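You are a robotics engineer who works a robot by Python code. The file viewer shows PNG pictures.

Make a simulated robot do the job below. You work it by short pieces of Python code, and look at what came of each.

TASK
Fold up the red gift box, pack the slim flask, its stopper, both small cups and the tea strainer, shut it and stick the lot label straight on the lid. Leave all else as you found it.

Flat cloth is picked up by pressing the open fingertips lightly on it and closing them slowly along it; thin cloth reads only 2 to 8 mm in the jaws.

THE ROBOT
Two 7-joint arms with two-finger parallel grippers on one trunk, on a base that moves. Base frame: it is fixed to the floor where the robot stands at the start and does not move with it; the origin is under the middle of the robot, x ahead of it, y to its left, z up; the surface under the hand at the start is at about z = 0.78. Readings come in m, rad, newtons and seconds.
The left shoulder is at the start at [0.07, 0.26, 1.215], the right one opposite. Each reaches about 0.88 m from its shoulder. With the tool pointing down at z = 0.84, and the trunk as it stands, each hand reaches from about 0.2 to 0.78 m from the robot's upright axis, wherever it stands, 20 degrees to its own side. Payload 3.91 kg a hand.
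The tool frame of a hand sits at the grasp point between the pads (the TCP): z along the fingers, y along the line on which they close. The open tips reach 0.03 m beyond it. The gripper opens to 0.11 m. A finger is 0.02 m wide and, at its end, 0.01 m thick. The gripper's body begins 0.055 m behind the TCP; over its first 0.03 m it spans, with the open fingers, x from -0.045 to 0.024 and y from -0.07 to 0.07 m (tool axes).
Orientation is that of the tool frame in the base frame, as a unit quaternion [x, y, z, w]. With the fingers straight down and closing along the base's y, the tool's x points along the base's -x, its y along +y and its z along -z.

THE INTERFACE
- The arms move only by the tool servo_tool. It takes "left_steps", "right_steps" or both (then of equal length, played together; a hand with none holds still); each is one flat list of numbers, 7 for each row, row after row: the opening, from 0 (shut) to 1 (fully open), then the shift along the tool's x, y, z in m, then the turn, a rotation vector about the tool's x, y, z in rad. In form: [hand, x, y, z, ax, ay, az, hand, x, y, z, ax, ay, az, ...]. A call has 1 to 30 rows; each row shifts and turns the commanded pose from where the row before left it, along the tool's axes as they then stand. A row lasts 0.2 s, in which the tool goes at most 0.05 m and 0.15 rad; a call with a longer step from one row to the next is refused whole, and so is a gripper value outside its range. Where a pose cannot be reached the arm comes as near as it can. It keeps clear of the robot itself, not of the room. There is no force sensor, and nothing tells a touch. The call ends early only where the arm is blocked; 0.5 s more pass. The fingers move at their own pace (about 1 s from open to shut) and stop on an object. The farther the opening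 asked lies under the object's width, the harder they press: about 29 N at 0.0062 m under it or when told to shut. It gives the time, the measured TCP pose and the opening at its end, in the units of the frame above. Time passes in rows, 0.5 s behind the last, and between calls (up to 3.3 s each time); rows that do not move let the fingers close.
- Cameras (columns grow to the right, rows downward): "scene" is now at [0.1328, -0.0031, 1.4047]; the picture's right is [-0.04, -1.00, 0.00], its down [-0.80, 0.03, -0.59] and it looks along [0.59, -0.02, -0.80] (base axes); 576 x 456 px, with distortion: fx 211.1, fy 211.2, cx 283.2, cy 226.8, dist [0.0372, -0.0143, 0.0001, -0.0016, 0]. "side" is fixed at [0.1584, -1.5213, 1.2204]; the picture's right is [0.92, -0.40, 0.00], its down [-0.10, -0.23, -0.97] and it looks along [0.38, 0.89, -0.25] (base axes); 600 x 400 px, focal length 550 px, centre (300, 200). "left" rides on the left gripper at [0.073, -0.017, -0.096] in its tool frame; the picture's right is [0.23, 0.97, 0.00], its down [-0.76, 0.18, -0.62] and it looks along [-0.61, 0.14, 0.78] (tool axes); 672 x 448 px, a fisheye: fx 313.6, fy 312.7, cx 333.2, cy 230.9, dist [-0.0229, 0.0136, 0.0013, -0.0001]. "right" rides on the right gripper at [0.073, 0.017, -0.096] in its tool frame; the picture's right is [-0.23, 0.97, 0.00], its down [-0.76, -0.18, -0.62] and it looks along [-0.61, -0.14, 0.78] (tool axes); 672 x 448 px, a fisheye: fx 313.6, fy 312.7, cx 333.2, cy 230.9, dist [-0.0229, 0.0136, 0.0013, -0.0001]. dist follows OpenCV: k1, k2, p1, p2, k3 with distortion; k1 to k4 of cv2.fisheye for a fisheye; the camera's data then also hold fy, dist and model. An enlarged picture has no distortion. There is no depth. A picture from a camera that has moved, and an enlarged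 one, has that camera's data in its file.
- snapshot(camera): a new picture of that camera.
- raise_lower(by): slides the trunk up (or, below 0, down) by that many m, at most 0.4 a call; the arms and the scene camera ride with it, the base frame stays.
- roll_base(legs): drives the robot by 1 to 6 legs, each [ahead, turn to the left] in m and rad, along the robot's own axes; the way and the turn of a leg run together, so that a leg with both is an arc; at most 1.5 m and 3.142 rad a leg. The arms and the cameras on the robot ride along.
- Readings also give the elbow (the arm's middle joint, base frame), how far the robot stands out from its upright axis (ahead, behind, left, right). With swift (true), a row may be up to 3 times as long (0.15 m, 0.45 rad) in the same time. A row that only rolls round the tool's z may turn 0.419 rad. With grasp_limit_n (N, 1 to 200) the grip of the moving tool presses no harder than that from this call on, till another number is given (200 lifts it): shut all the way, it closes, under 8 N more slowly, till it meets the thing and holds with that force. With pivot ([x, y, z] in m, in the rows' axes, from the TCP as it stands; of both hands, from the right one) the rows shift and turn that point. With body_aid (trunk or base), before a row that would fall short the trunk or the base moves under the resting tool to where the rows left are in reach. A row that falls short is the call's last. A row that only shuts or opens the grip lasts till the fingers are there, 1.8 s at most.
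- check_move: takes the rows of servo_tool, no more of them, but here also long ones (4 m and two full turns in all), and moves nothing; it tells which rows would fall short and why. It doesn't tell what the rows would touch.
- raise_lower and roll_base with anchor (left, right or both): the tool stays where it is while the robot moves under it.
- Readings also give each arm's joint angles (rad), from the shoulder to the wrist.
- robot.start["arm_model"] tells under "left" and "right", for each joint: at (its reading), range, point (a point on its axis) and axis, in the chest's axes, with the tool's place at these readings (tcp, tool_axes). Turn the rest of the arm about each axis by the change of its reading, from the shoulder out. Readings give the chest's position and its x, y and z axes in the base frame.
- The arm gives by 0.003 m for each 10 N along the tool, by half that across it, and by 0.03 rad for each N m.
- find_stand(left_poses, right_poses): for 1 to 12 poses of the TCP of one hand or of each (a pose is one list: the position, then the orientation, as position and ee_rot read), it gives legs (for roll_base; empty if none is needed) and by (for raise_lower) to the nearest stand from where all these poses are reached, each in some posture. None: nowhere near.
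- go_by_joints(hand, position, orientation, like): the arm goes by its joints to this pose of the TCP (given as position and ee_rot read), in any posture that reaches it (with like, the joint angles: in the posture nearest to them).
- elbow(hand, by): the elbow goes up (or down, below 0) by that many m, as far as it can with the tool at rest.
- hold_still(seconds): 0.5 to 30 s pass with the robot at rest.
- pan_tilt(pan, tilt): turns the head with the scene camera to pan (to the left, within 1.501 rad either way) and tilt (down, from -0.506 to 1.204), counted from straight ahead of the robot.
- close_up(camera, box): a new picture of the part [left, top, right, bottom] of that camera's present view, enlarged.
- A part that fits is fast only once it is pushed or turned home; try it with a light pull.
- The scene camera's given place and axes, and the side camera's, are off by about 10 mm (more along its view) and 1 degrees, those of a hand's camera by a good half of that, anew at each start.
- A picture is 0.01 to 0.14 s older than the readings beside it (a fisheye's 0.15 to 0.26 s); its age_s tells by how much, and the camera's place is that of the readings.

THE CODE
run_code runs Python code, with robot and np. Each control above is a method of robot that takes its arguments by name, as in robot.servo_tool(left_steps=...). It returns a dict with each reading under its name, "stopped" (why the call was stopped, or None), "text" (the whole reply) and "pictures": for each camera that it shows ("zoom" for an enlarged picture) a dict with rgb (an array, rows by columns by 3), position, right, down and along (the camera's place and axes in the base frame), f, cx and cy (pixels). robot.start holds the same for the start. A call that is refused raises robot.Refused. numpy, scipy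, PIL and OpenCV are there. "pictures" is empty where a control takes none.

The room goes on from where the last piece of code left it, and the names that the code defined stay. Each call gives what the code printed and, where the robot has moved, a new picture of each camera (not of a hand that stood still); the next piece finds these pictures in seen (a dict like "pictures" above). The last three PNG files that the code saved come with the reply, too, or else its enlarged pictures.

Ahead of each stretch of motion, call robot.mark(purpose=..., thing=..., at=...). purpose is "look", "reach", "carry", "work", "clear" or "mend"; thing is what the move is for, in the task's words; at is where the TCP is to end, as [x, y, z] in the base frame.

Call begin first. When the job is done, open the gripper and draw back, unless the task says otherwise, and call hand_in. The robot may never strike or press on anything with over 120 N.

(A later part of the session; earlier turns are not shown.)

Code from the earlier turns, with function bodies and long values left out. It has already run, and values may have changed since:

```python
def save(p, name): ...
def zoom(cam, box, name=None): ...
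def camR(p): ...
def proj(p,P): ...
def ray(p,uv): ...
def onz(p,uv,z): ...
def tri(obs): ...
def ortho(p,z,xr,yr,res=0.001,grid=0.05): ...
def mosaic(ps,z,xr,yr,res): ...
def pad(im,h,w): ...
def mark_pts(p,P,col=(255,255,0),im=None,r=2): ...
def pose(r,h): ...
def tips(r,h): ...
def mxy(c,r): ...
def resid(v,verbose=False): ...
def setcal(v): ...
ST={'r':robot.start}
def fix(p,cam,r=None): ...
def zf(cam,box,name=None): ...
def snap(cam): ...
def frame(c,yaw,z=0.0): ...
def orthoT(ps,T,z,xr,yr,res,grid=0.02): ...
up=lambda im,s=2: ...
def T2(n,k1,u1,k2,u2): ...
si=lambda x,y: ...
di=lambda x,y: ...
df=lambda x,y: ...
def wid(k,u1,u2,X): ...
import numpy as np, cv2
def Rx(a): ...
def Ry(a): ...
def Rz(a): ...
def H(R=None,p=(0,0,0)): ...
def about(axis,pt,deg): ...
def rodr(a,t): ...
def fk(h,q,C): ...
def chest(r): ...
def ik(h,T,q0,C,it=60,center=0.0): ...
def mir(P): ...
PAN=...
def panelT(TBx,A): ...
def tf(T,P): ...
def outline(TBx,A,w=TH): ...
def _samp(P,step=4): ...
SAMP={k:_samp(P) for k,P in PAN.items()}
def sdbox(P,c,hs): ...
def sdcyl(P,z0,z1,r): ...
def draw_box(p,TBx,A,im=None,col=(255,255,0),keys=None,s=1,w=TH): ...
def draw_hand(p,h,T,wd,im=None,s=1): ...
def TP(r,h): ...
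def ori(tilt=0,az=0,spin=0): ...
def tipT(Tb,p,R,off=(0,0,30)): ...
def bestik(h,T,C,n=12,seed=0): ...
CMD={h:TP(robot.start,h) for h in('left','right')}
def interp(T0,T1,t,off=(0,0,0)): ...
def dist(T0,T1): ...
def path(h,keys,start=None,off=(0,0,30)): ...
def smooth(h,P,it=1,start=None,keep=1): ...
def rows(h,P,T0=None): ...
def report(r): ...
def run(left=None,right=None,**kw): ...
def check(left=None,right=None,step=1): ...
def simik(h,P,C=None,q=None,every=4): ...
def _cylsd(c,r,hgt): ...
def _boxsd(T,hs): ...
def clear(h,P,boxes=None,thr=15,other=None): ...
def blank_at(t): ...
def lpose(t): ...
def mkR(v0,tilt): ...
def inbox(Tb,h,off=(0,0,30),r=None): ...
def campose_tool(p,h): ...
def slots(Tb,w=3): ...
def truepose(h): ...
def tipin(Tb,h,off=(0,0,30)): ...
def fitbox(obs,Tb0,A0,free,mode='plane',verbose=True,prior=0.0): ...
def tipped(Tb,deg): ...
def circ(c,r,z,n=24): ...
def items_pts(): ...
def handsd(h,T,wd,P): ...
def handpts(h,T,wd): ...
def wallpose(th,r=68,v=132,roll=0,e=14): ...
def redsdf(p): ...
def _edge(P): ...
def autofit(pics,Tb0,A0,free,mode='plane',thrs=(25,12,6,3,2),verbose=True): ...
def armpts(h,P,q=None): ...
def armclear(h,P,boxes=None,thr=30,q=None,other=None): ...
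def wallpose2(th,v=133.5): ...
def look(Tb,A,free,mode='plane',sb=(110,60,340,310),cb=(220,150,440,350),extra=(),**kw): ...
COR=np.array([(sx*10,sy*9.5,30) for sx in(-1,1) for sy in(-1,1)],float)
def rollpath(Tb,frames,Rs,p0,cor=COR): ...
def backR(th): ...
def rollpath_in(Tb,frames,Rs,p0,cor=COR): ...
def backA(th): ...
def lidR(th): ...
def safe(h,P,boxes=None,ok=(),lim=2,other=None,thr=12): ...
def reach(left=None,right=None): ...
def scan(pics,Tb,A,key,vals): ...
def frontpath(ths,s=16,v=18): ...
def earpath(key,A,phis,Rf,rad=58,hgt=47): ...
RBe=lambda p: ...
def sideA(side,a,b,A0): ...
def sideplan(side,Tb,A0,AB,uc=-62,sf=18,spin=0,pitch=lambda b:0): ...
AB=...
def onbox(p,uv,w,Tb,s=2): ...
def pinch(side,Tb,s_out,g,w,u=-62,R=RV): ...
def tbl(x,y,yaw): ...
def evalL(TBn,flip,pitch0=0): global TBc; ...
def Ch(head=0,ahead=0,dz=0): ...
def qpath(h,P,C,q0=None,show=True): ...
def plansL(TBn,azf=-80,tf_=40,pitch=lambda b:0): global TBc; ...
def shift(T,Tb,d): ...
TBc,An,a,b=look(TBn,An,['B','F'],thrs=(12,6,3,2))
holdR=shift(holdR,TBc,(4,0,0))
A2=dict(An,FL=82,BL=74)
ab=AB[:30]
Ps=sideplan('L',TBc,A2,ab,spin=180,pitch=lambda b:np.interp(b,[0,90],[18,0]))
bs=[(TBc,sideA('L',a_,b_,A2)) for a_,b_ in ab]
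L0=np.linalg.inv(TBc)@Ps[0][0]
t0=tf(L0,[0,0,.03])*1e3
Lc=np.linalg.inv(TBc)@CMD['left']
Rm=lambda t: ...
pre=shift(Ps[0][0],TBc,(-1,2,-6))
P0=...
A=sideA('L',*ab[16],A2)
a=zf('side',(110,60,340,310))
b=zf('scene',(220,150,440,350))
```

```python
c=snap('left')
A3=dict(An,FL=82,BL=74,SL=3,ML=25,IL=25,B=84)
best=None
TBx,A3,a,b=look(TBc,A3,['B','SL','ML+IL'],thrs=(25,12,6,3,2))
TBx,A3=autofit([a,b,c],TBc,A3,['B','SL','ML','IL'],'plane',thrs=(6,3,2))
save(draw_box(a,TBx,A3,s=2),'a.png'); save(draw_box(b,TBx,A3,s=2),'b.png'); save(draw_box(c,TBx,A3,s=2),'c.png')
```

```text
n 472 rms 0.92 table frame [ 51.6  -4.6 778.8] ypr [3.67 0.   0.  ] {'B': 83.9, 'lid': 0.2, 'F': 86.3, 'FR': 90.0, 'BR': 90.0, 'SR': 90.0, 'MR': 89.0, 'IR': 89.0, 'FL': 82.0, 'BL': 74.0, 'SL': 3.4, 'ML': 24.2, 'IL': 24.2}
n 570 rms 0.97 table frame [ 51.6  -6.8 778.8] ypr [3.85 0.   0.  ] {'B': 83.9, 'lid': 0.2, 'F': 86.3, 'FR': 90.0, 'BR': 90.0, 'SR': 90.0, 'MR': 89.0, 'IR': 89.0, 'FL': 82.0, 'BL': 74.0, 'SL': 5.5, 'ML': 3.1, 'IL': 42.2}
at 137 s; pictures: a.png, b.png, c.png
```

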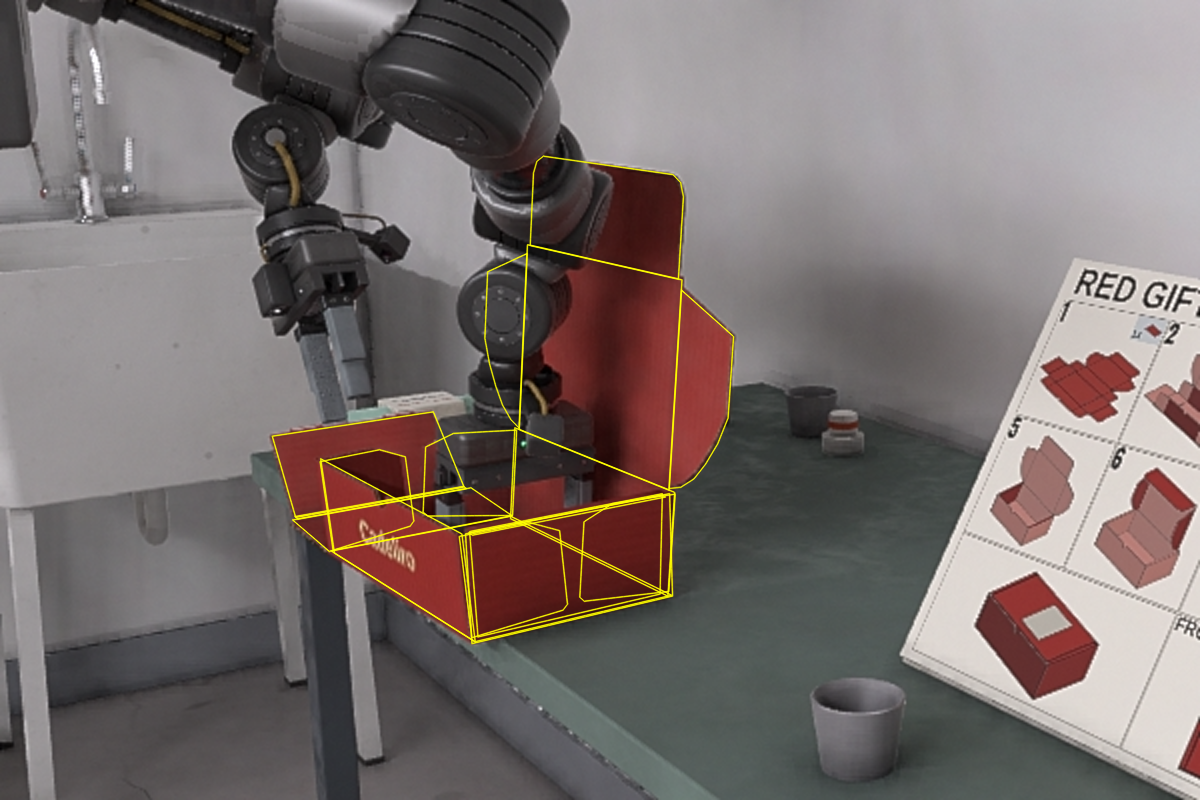

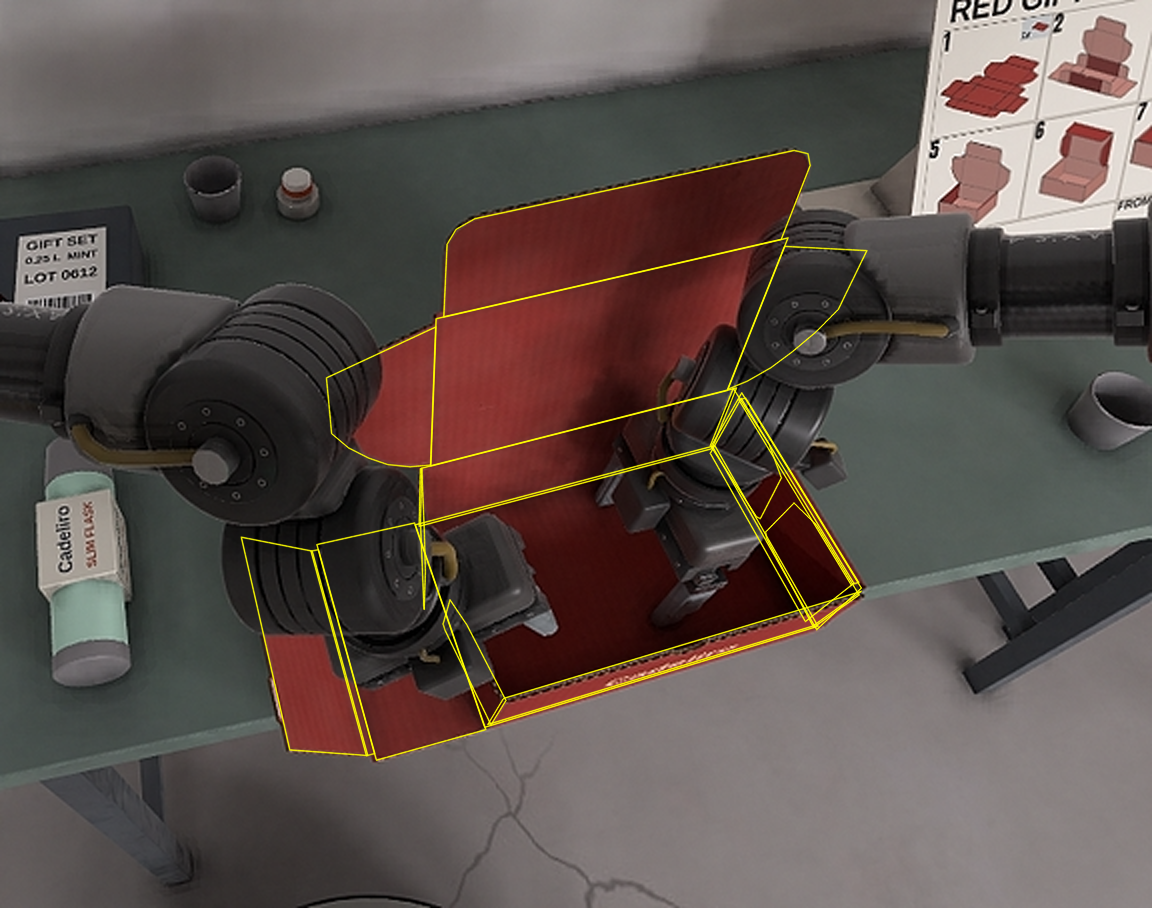

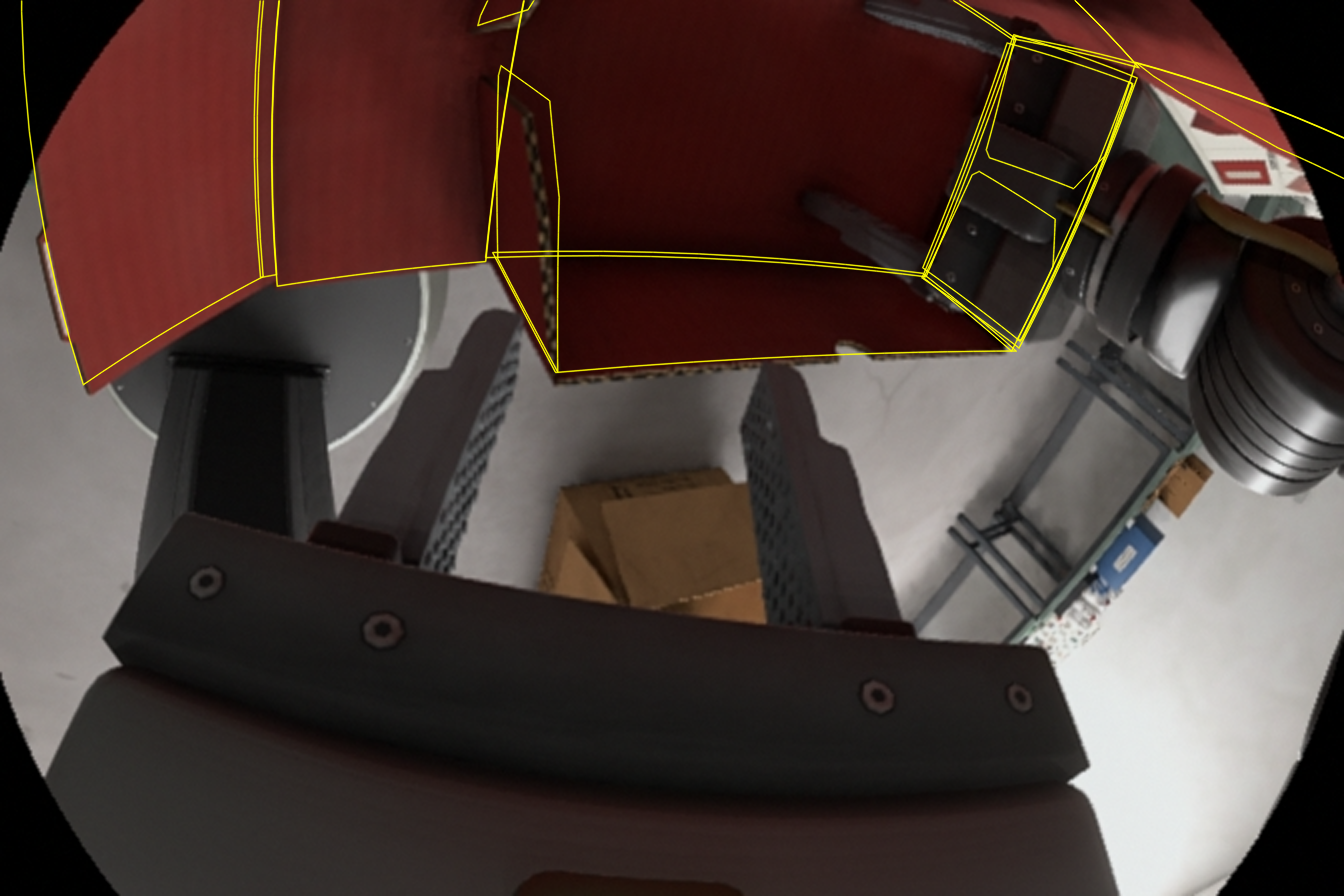

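```python
print(np.round(proj(snap('scene'),tf(TBc,[[0.08,-0.125,0.003],[-0.08,-0.125,0.003],[0,-0.13,0.08]]))))
z=zf('scene',(350,232,400,292)); save(np.clip(up(z['rgb'],2).astype(float)*2.0,0,255).astype(np.uint8),'z.png')
zz=zf('side',(185,190,255,265)); save(np.clip(up(zz['rgb'],2).astype(float)*1.6,0,255).astype(np.uint8),'z2.png')
c=snap('right'); save(np.clip(up(c['rgb'],2).astype(float)*1.5,0,255).astype(np.uint8),'z3.png')
```

```text
[[358. 248.]
 [380. 288.]
 [377. 256.]]
at 137 s; pictures: z.png, z2.png, z3.png
```

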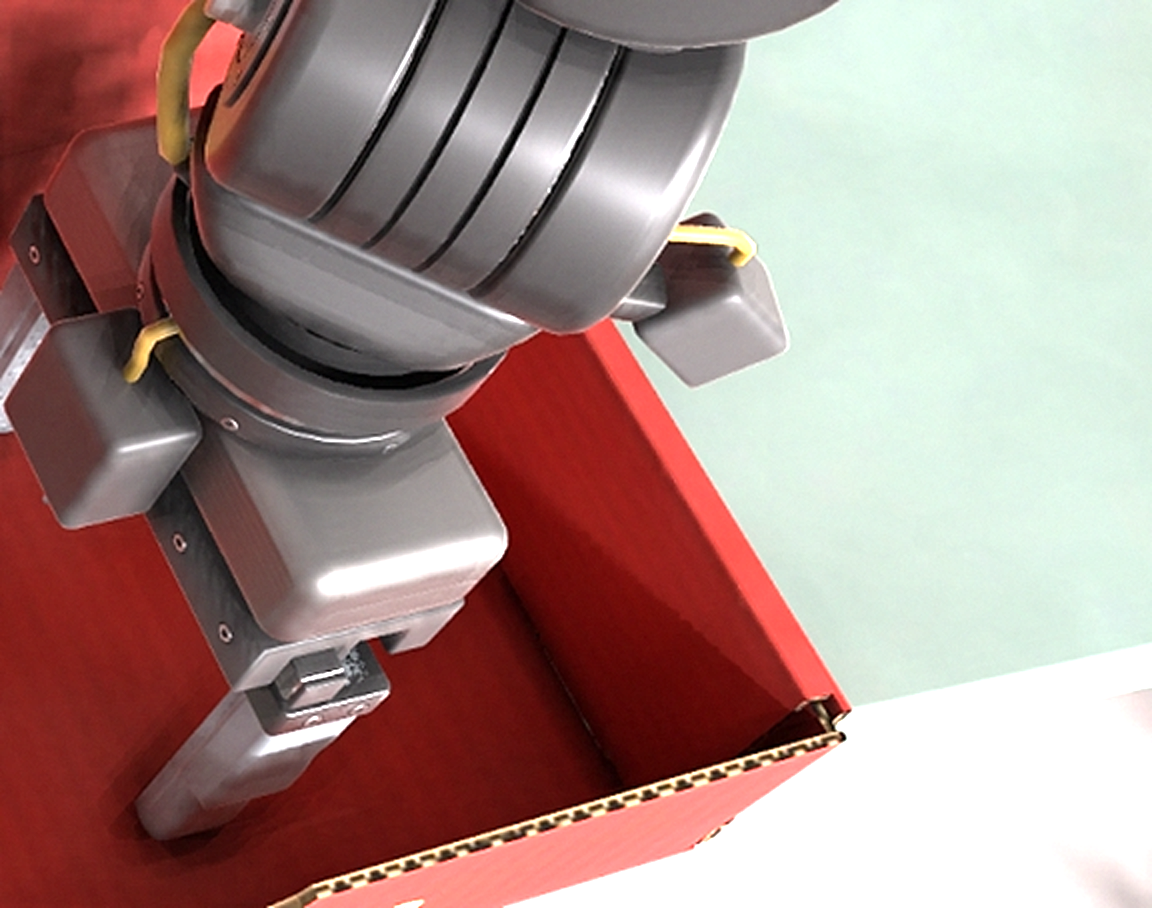

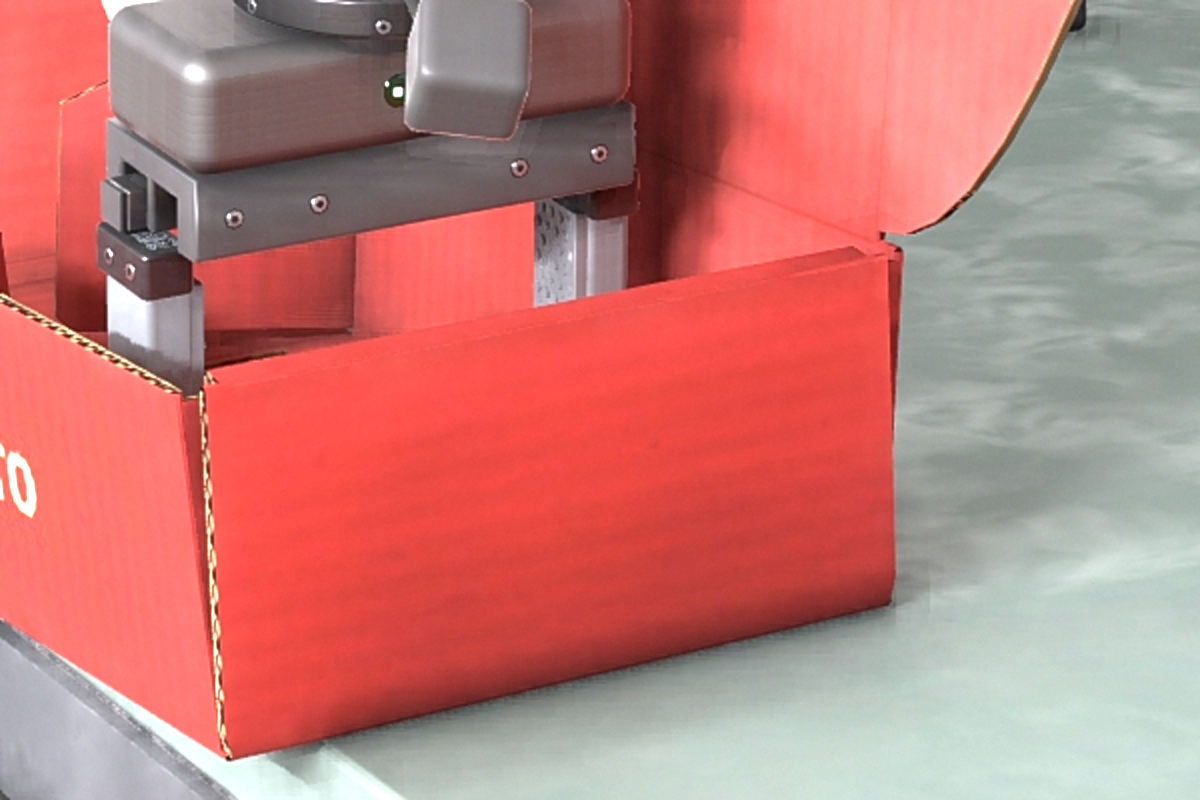

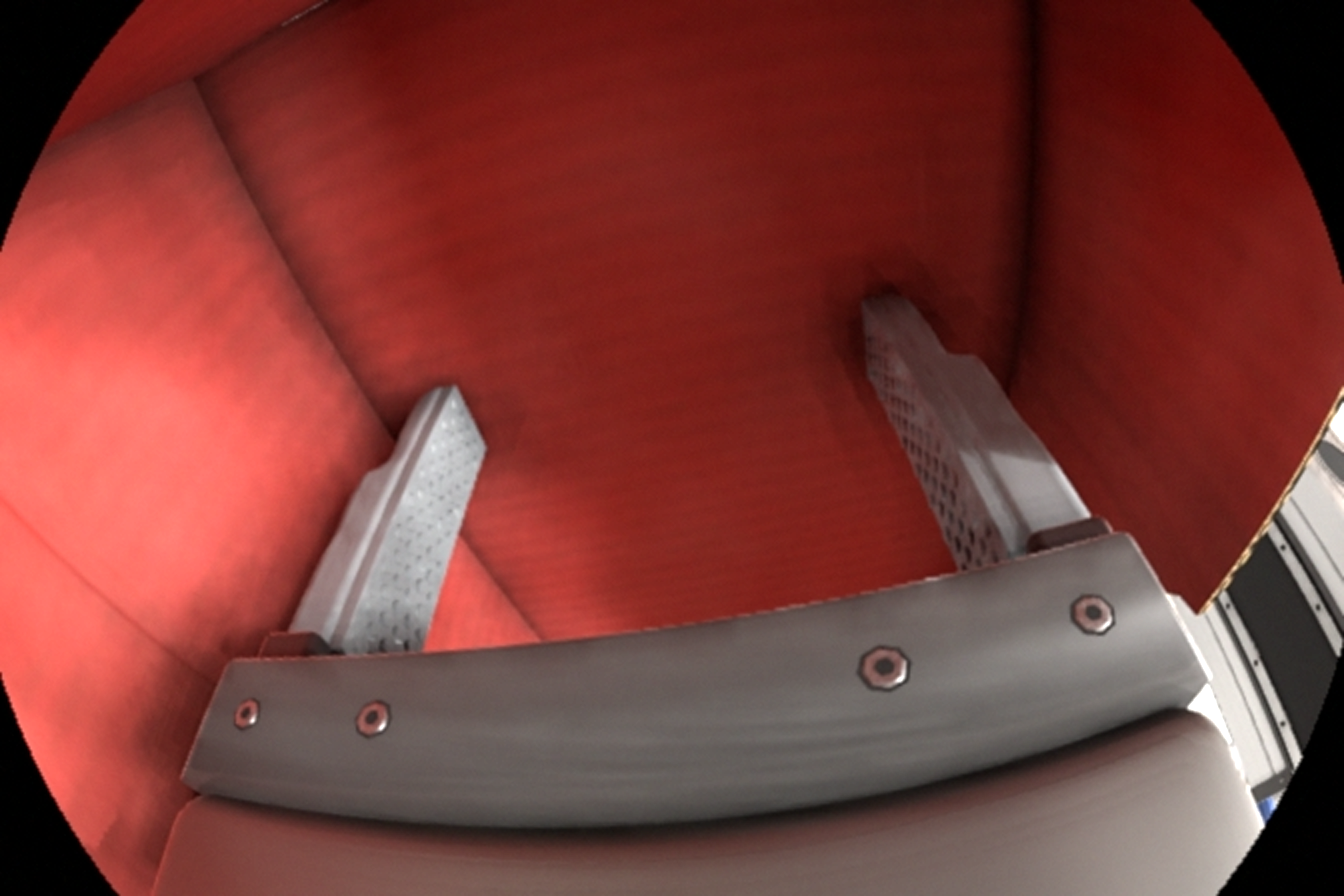

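```python
A3=dict(A3,FL=77,BL=73,SL=4.5,ML=3,IL=44)
Re=Rz(-90)@ori(33,0,180)
def earang(T,g,key,A):
    # smallest ear angle at which the ear is clear of the fingers
    for ph in np.arange(60,139,0.5):
        PT=panelT(TBc,dict(A,**{key:ph})); d=handsd('left',T,g*0.11,tf(PT[key],SAMP[key]))
        Q=tf(np.linalg.inv(PT[key]),np.vstack([handpts('left',T,g*0.11)[k] for k in('f+','f-')]))*1e3
        ins=[cv2.pointPolygonTest(np.array(PAN[key],np.float32),(float(q[0]),float(q[1])),False)>0 and q[2]>0 for q in Q]
        if not any(ins) and min(d['f+'].min(),d['f-'].min())>0.001: return ph
for v,g in((165,36),(155,36),(145,36),(135,36),(125,38),(115,41),(108,44),(104,44)):
    T=tipT(TBc,(1.5,v,46),Re); print(v,g,earang(T,g/110,'FL',A3),earang(T,g/110,'BL',A3))
print(tipin(TBc,'left'))
```

```text
165 36 70.0 70.0
155 36 78.0 77.5
145 36 86.0 86.0
135 36 95.5 95.5
125 38 105.0 105.5
115 41 115.0 115.5
108 44 121.5 122.0
104 44 124.5 125.0
[-62.0736 125.6991 120.2802]
at 137 s; pictures: none, as the robot has not moved
```

```python
Lc=np.linalg.inv(TBc)@CMD['left']; Le=H(Re); Rm=lambda t: interp(Lc,Le,t)[:3,:3]
P0=smooth('left',path('left',[(tipT(TBc,(-42,165,112),Rm(0.5)),0.4,-6),(tipT(TBc,(-8,182,72),Rm(0.9)),36/110,-4),(tipT(TBc,(1.5,170,50),Re),36/110,-2)]))
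P1=[(tipT(TBc,(1.5,v,46),Re),g/110) for v,g in((157,36),(145,36),(134,36),(124,38),(115,41),(108,44))]
bx=[(TBc,A3)]*len(P0)+[(TBc,dict(A3,FL=p,BL=p)) for p in(76,86,96,106,115,121.5)]
safe('left',P0,(TBc,A3),thr=25,lim=5); safe('left',P0+P1,bx,ok=('FL','BL'),thr=25,other=[(holdR,0.85)]); armclear('left',P0+P1,bx,other=armpts('right',[(holdR,0.85)])); reach(P0+P1)
robot.mark(purpose='mend',thing='red gift box: fold both left ears further in',at=list(map(float,P1[-1][0][:3,3])))
r=run(left=P0+P1); report(robot.hold_still(seconds=2.5))
A=dict(A3,FL=121,BL=121)
a=zf('side',(110,60,340,310)); b=zf('scene',(220,150,440,350)); c=snap('left')
save(draw_box(c,TBc,A,s=2),'a.png'); save(draw_box(b,TBc,A,s=2),'b.png')
```

```text
left gaps: {'f+/FL': (13.9, 12), 'f-/BL': (8.9, 12)}
left gaps: {'f+/FL': (0.6, 15), 'f-/BL': (0.1, 15), 'f+/BL': (24.2, 14)}
left arm gaps {} max ik err 0.0000 q end [ 1.02  0.2  -1.69  1.74 -0.74 -0.58 -1.75] q range [ 1.02  0.11 -1.75  1.74 -1.18 -0.71 -1.77] [ 1.16  0.37 -1.64  2.11 -0.69 -0.58  0.25]
19 rows: every row is in reach
t=141.5 stopped=None chest z 1.306
 left pos [ 0.4007 -0.0769  0.8493] err(mm) [ 0.4 -0.7 -0.7] rot(deg) [0.1 0.  0.2] w 0.0442 q [ 1.04  0.19 -1.74  1.73 -0.71 -0.57 -1.73] elbow [0.4  0.3  1.11]
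 right pos [ 0.4419 -0.224   0.8135] err(mm) [ 0.6 -0.8  5.3] rot(deg) [-0.  -0.   0.1] w 0.0926 q [ 1.25  0.58 -1.93  1.72 -0.99 -0.27  0.83] elbow [ 0.38 -0.45  1.19]
t=144.0 stopped=None chest z 1.306
 left pos [ 0.4005 -0.0769  0.8493] err(mm) [ 0.2 -0.7 -0.7] rot(deg) [ 0.1 -0.1  0.2] w 0.0438 q [ 1.04  0.19 -1.74  1.73 -0.7  -0.57 -1.73] elbow [0.4  0.3  1.11]
 right pos [ 0.4419 -0.224   0.8135] err(mm) [ 0.6 -0.8  5.3] rot(deg) [-0.  -0.   0.1] w 0.0926 q [ 1.25  0.58 -1.93  1.72 -0.99 -0.27  0.83] elbow [ 0.38 -0.45  1.19]
at 144 s; pictures: scene, left, side, a.png, b.png
```

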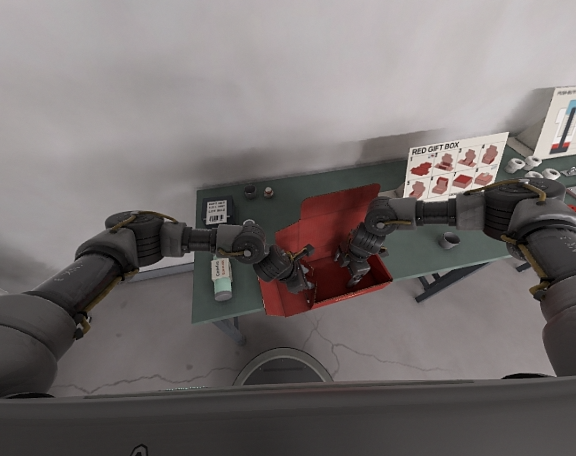

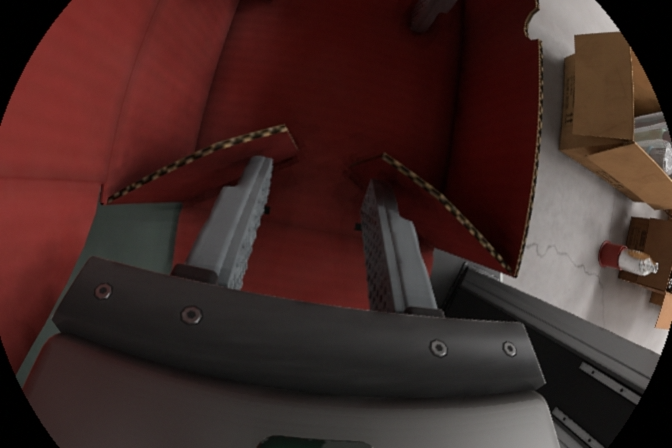

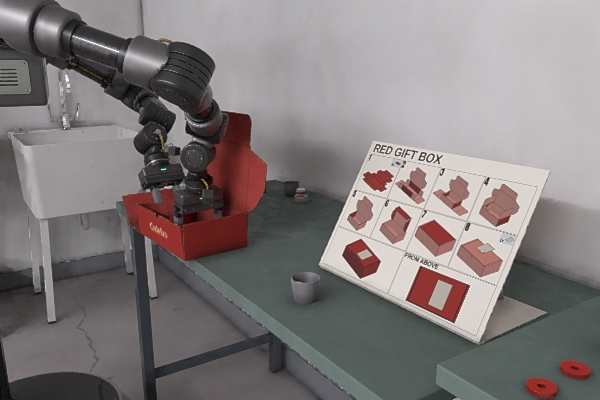

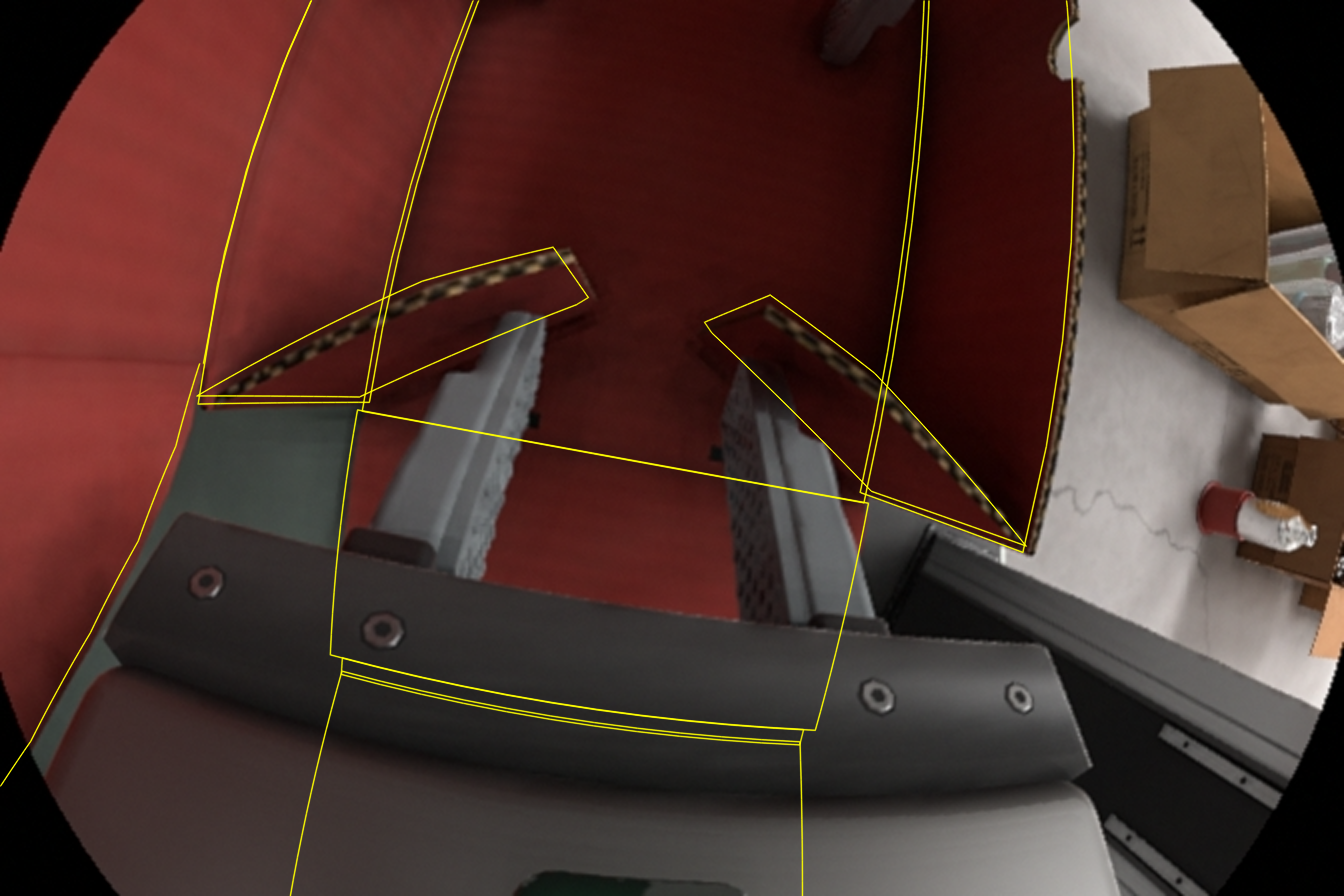

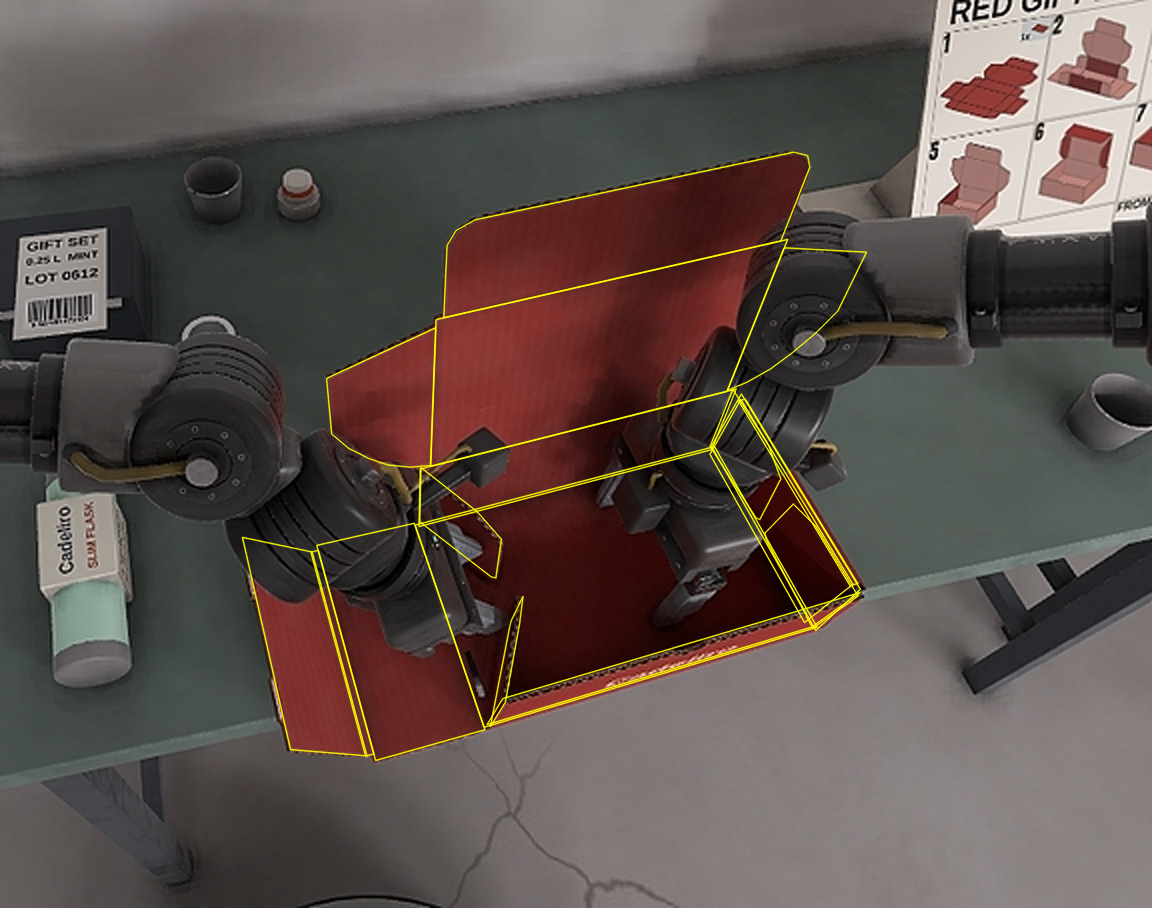

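```python
print(COR)
A4=dict(A3,FL=91,BL=91)
aa=np.r_[4.5,np.linspace(10,91,11)]; ii=np.r_[44,np.full(11,50.)]
def Rlift(a): return Rz(np.interp(a,[5,60],[14,0]))@ori(np.interp(a,[5,90],[68,26]),-90,180)
AL=[dict(A4,SL=a_,IL=i_) for a_,i_ in zip(aa,ii)]
fr=[panelT(np.eye(4),A)['IL'] for A in AL]
RP=rollpath(TBc,fr,[Rlift(a_) for a_ in aa],(-62,220+14)); print(np.round([p[1][:2] for p in RP]).T)
Pl=[(p[0],0) for p in RP]; bl=[(TBc,A) for A in AL]
clear('left',Pl,bl,20,other=[(holdR,0.85)]); qpath('left',Pl,chest(ST['r']),q0=[0.2,0.74,-1.4,2,0.1,-0.5,-1.5])
print(np.round([tf(np.linalg.inv(TBc)@p[0],[0,0,.03])*1e3 for p in Pl]))
Lc=np.linalg.inv(TBc)@CMD['left']; L0=np.linalg.inv(TBc)@Pl[0][0]; Rm=lambda t: interp(Lc,L0,t)[:3,:3]
pre=Pl[0][0]@H(None,(0,0,-0.012))
P0=smooth('left',path('left',[(tipT(TBc,(0,150,62),Rm(0.05)),0.35,-2),(tipT(TBc,(-25,235,108),Rm(0.35)),0.1,-3),(tipT(TBc,(-62,305,88),Rm(0.7)),0,-4),(tipT(TBc,(-74,300,40),Rm(0.95)),0,-3),(pre,0,-2)]))
clear('left',P0,(TBc,A4),25); armclear('left',P0+Pl,[(TBc,A4)]*len(P0)+bl); check(P0+Pl)
```

```text
[[-10.   -9.5  30. ]
 [-10.    9.5  30. ]
 [ 10.   -9.5  30. ]
 [ 10.    9.5  30. ]]
[[-71. -71. -71. -71. -71. -71. -71. -71. -71. -71. -71. -71.]
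 [237. 237. 237. 237. 237. 237. 237. 237. 237. 237. 237. 237.]]
left gaps: {'f+/table': (19.8, 0), 'f-/table': (17.1, 0), 'cam/flask': (12.1, 1), 'f+/SL': (12.2, 11), 'f-/SL': (7.7, 11), 'f+/ML': (6.7, 11), 'f-/ML': (2.5, 11), 'f+/IL': (-0.3, 11), 'f-/IL': (1.2, 11), 'f+/FL': (13.5, 11), 'f-/FL': (10.2, 11), 'f+/F': (18.8, 11), 'f-/F': (17.1, 11)}
   err 0.0000 margin [1.28 0.48 1.   0.36 0.21 1.2  1.78] q0 [ 0.13  0.66 -1.34  1.87  0.17 -0.13 -1.23] q1 [ 1.03  0.08 -1.57  1.95 -1.25 -0.71  0.3 ]
[[-62. 237.  12.]
 [-62. 234.  23.]
 [-62. 229.  36.]
 [-62. 222.  49.]
 [-62. 214.  60.]
 [-61. 204.  70.]
 [-61. 193.  79.]
 [-61. 180.  86.]
 [-61. 167.  91.]
 [-61. 154.  95.]
 [-61. 140.  96.]
 [-61. 127.  96.]]
left gaps: {'f+/FL': (-6.2, 0), 'f-/BL': (-6.0, 0), 'f-/IL': (13.7, 16), 'f+/IL': (5.1, 16), 'cam/flask': (17.0, 16), 'f-/table': (21.5, 16)}
left arm gaps {} max ik err 0.0000 q end [ 1.05  0.08 -1.6   1.96 -1.22 -0.71  0.31] q range [ 0.17  0.08 -1.72  1.81 -1.22 -0.8  -1.71] [ 1.05  0.94 -1.42  2.21  0.23 -0.12  0.31]
29 rows: every row is in reach
at 144 s; pictures: scene, side
```

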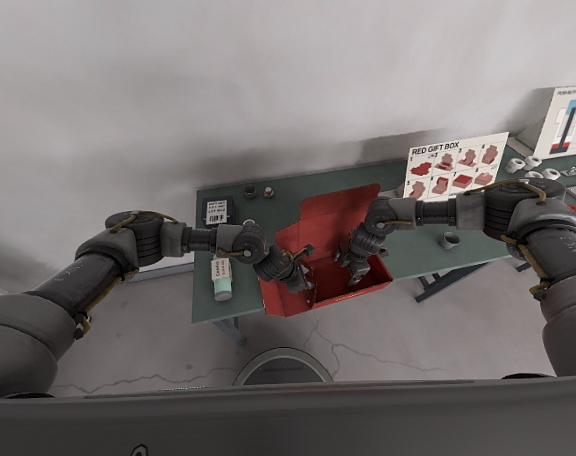

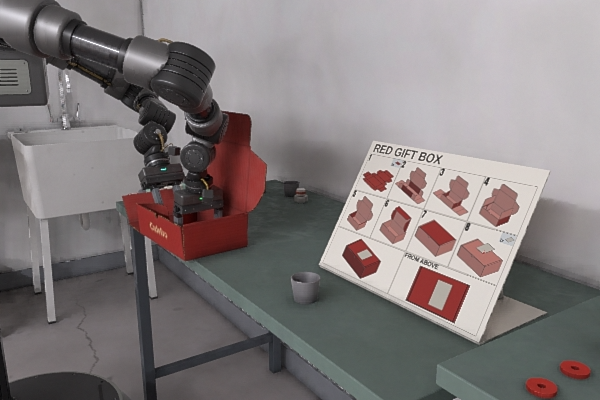

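```python
def Rlift(a): return Rz(np.interp(a,[8,65],[19,0]))@ori(np.interp(a,[5,90],[68,26]),-90,180)
RP=rollpath(TBc,fr,[Rlift(a_) for a_ in aa],(-60,220+15)); Pl=[(p[0],0) for p in RP]
safe('left',Pl,bl,ok=('IL','ML'),thr=20,other=[(holdR,0.85)])
L0=np.linalg.inv(TBc)@Pl[0][0]; Rm=lambda t: interp(Lc,L0,t)[:3,:3]
pre=Pl[0][0]@H(None,(0,0,-0.012))
P0=smooth('left',path('left',[(tipT(TBc,(0,156,60),Rm(0.04)),0.36,-2),(tipT(TBc,(-25,235,108),Rm(0.35)),0.1,-3),(tipT(TBc,(-62,305,88),Rm(0.7)),0,-4),(tipT(TBc,(-76,298,40),Rm(0.95)),0,-3),(pre,0,-2)]))
safe('left',P0[2:],(TBc,A4),thr=25,lim=4); reach(P0+Pl)
robot.mark(purpose='reach',thing='red gift box: left side wall',at=list(map(float,P0[-1][0][:3,3])))
r=run(left=P0)
TBx,A5,a,b=look(TBc,A4,['B','SL','IL'],thrs=(6,3,2))
```

```text
left gaps: {'f+/table': (18.8, 0), 'f-/table': (15.9, 0), 'f+/SL': (12.7, 11), 'f+/ML': (7.2, 11), 'f-/ML': (2.6, 11), 'f+/IL': (-0.2, 11), 'f-/IL': (1.2, 11), 'f-/SL': (7.8, 11), 'f+/FL': (13.9, 11), 'f-/FL': (10.4, 11), 'f-/F': (19.3, 11)}
left gaps: {'f-/IL': (13.5, 15), 'f+/IL': (4.9, 15), 'f+/table': (25.0, 15), 'f-/table': (21.3, 15)}
30 rows: every row is in reach
t=148.2 stopped=None chest z 1.306
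 left pos [0.2913 0.0497 0.8054] err(mm) [-0.8 -3.  -1.9] rot(deg) [-0.1 -0.1  0.1] w 0.0001 q [ 0.19  0.67 -1.53  1.9   0.41 -0.18 -1.22] elbow [0.13 0.47 1.  ]
 right pos [ 0.4419 -0.224   0.8135] err(mm) [ 0.6 -0.8  5.3] rot(deg) [-0.  -0.   0.1] w 0.0926 q [ 1.25  0.59 -1.93  1.72 -0.99 -0.27  0.83] elbow [ 0.38 -0.45  1.19]
n 546 rms 0.98 table frame [ 51.6  -6.3 778.8] ypr [3.76 0.   0.  ] {'B': 84.0, 'lid': 0.2, 'F': 86.3, 'FR': 90.0, 'BR': 90.0, 'SR': 90.0, 'MR': 89.0, 'IR': 89.0, 'FL': 91.0, 'BL': 91.0, 'SL': 5.2, 'ML': 3.0, 'IL': 43.1}
at 148 s; pictures: scene, left, side, a.png, b.png
```

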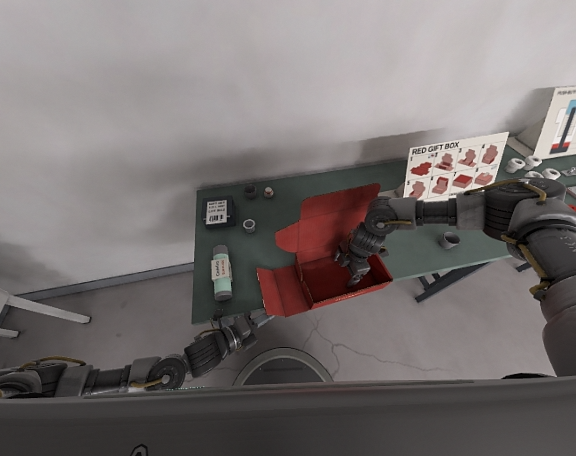

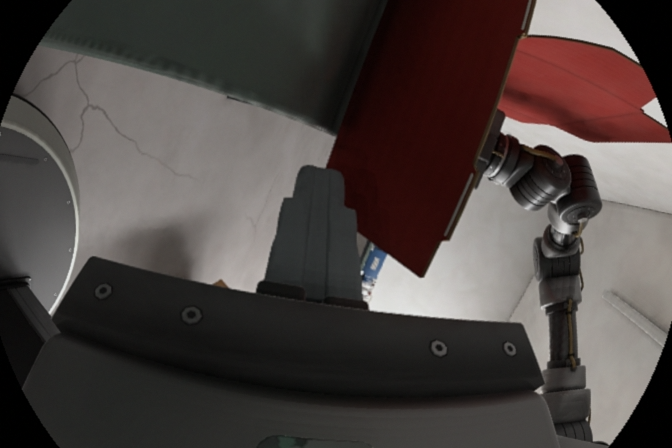

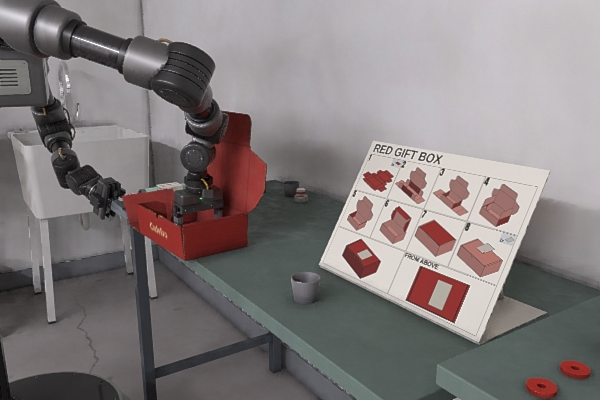

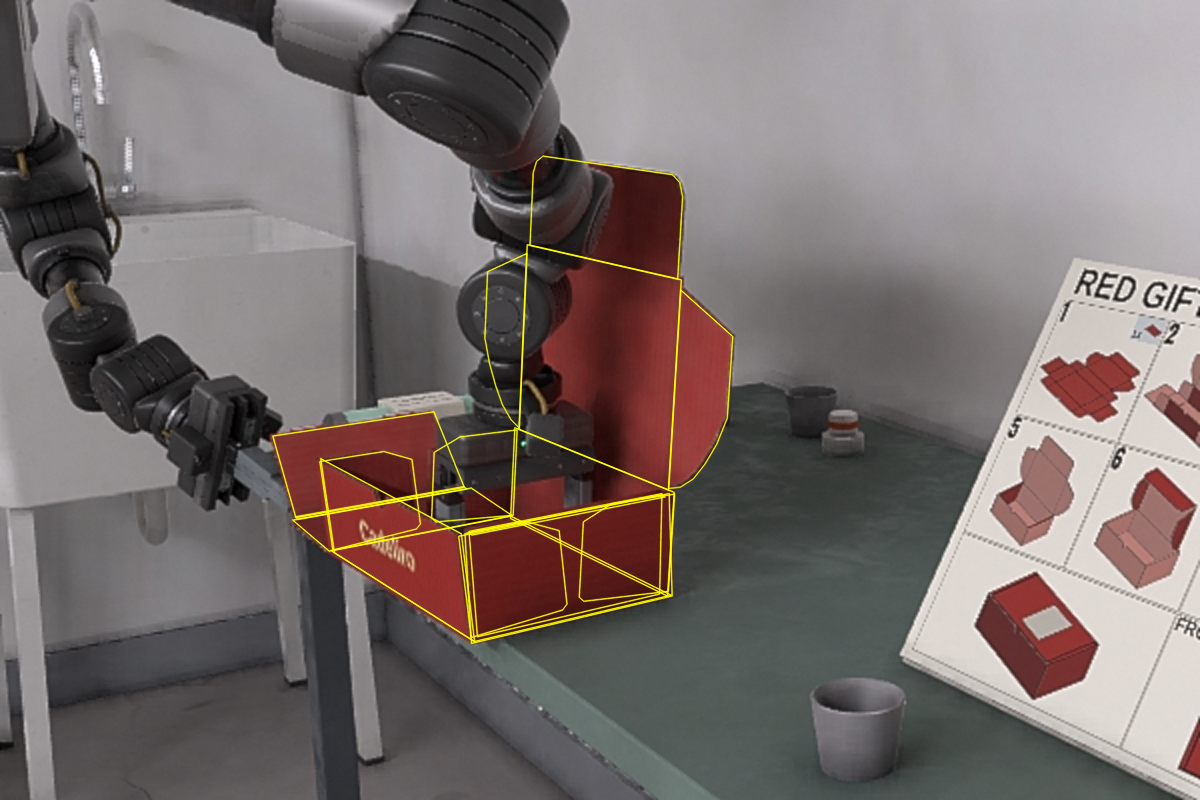

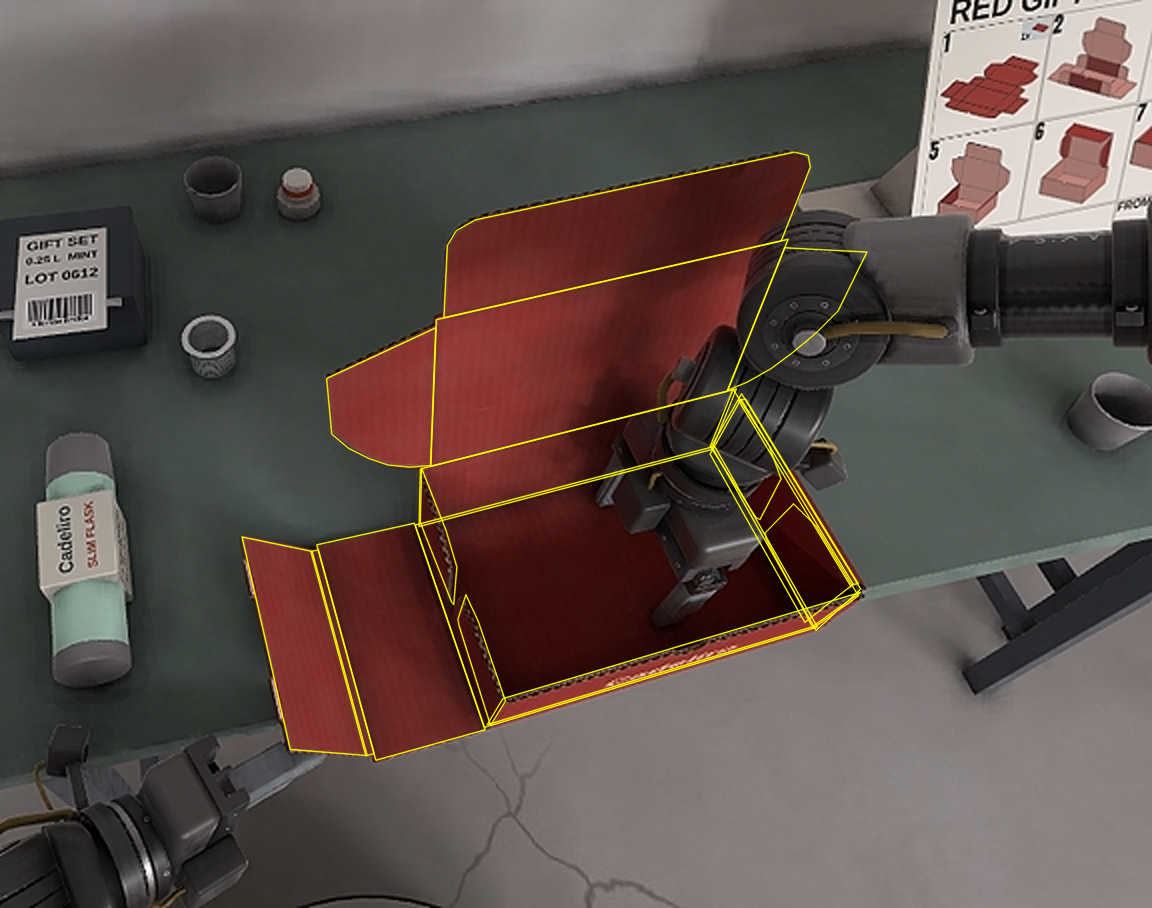

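```python
robot.mark(purpose='work',thing='red gift box: left side wall up',at=list(map(float,Pl[-1][0][:3,3])))
r=run(left=Pl[:7])
TBx,A5,a,b=look(TBc,dict(AL[6],B=84),['B','SL','IL'],thrs=(12,6,3,2))
```

```text
t=150.2 stopped=None chest z 1.306
 left pos [ 0.3177 -0.005   0.8768] err(mm) [-0.7 -1.2 -2.7] rot(deg) [ 0.1 -0.   0.3] w 0.0001 q [ 0.69  0.54 -1.57  2.15 -0.4  -0.8  -0.56] elbow [0.29 0.43 1.04]
 right pos [ 0.4418 -0.2239  0.8135] err(mm) [ 0.5 -0.7  5.3] rot(deg) [-0.2 -0.  -0.1] w 0.0926 q [ 1.25  0.59 -1.93  1.72 -0.99 -0.27  0.83] elbow [ 0.38 -0.45  1.19]
n 502 rms 0.95 table frame [ 51.4  -7.3 778.8] ypr [3.92 0.   0.  ] {'B': 84.0, 'lid': 0.2, 'F': 86.3, 'FR': 90.0, 'BR': 90.0, 'SR': 90.0, 'MR': 89.0, 'IR': 89.0, 'FL': 91.0, 'BL': 91.0, 'SL': 44.6, 'ML': 3.0, 'IL': 62.5}
at 150 s; pictures: scene, left, side, a.png, b.png
```

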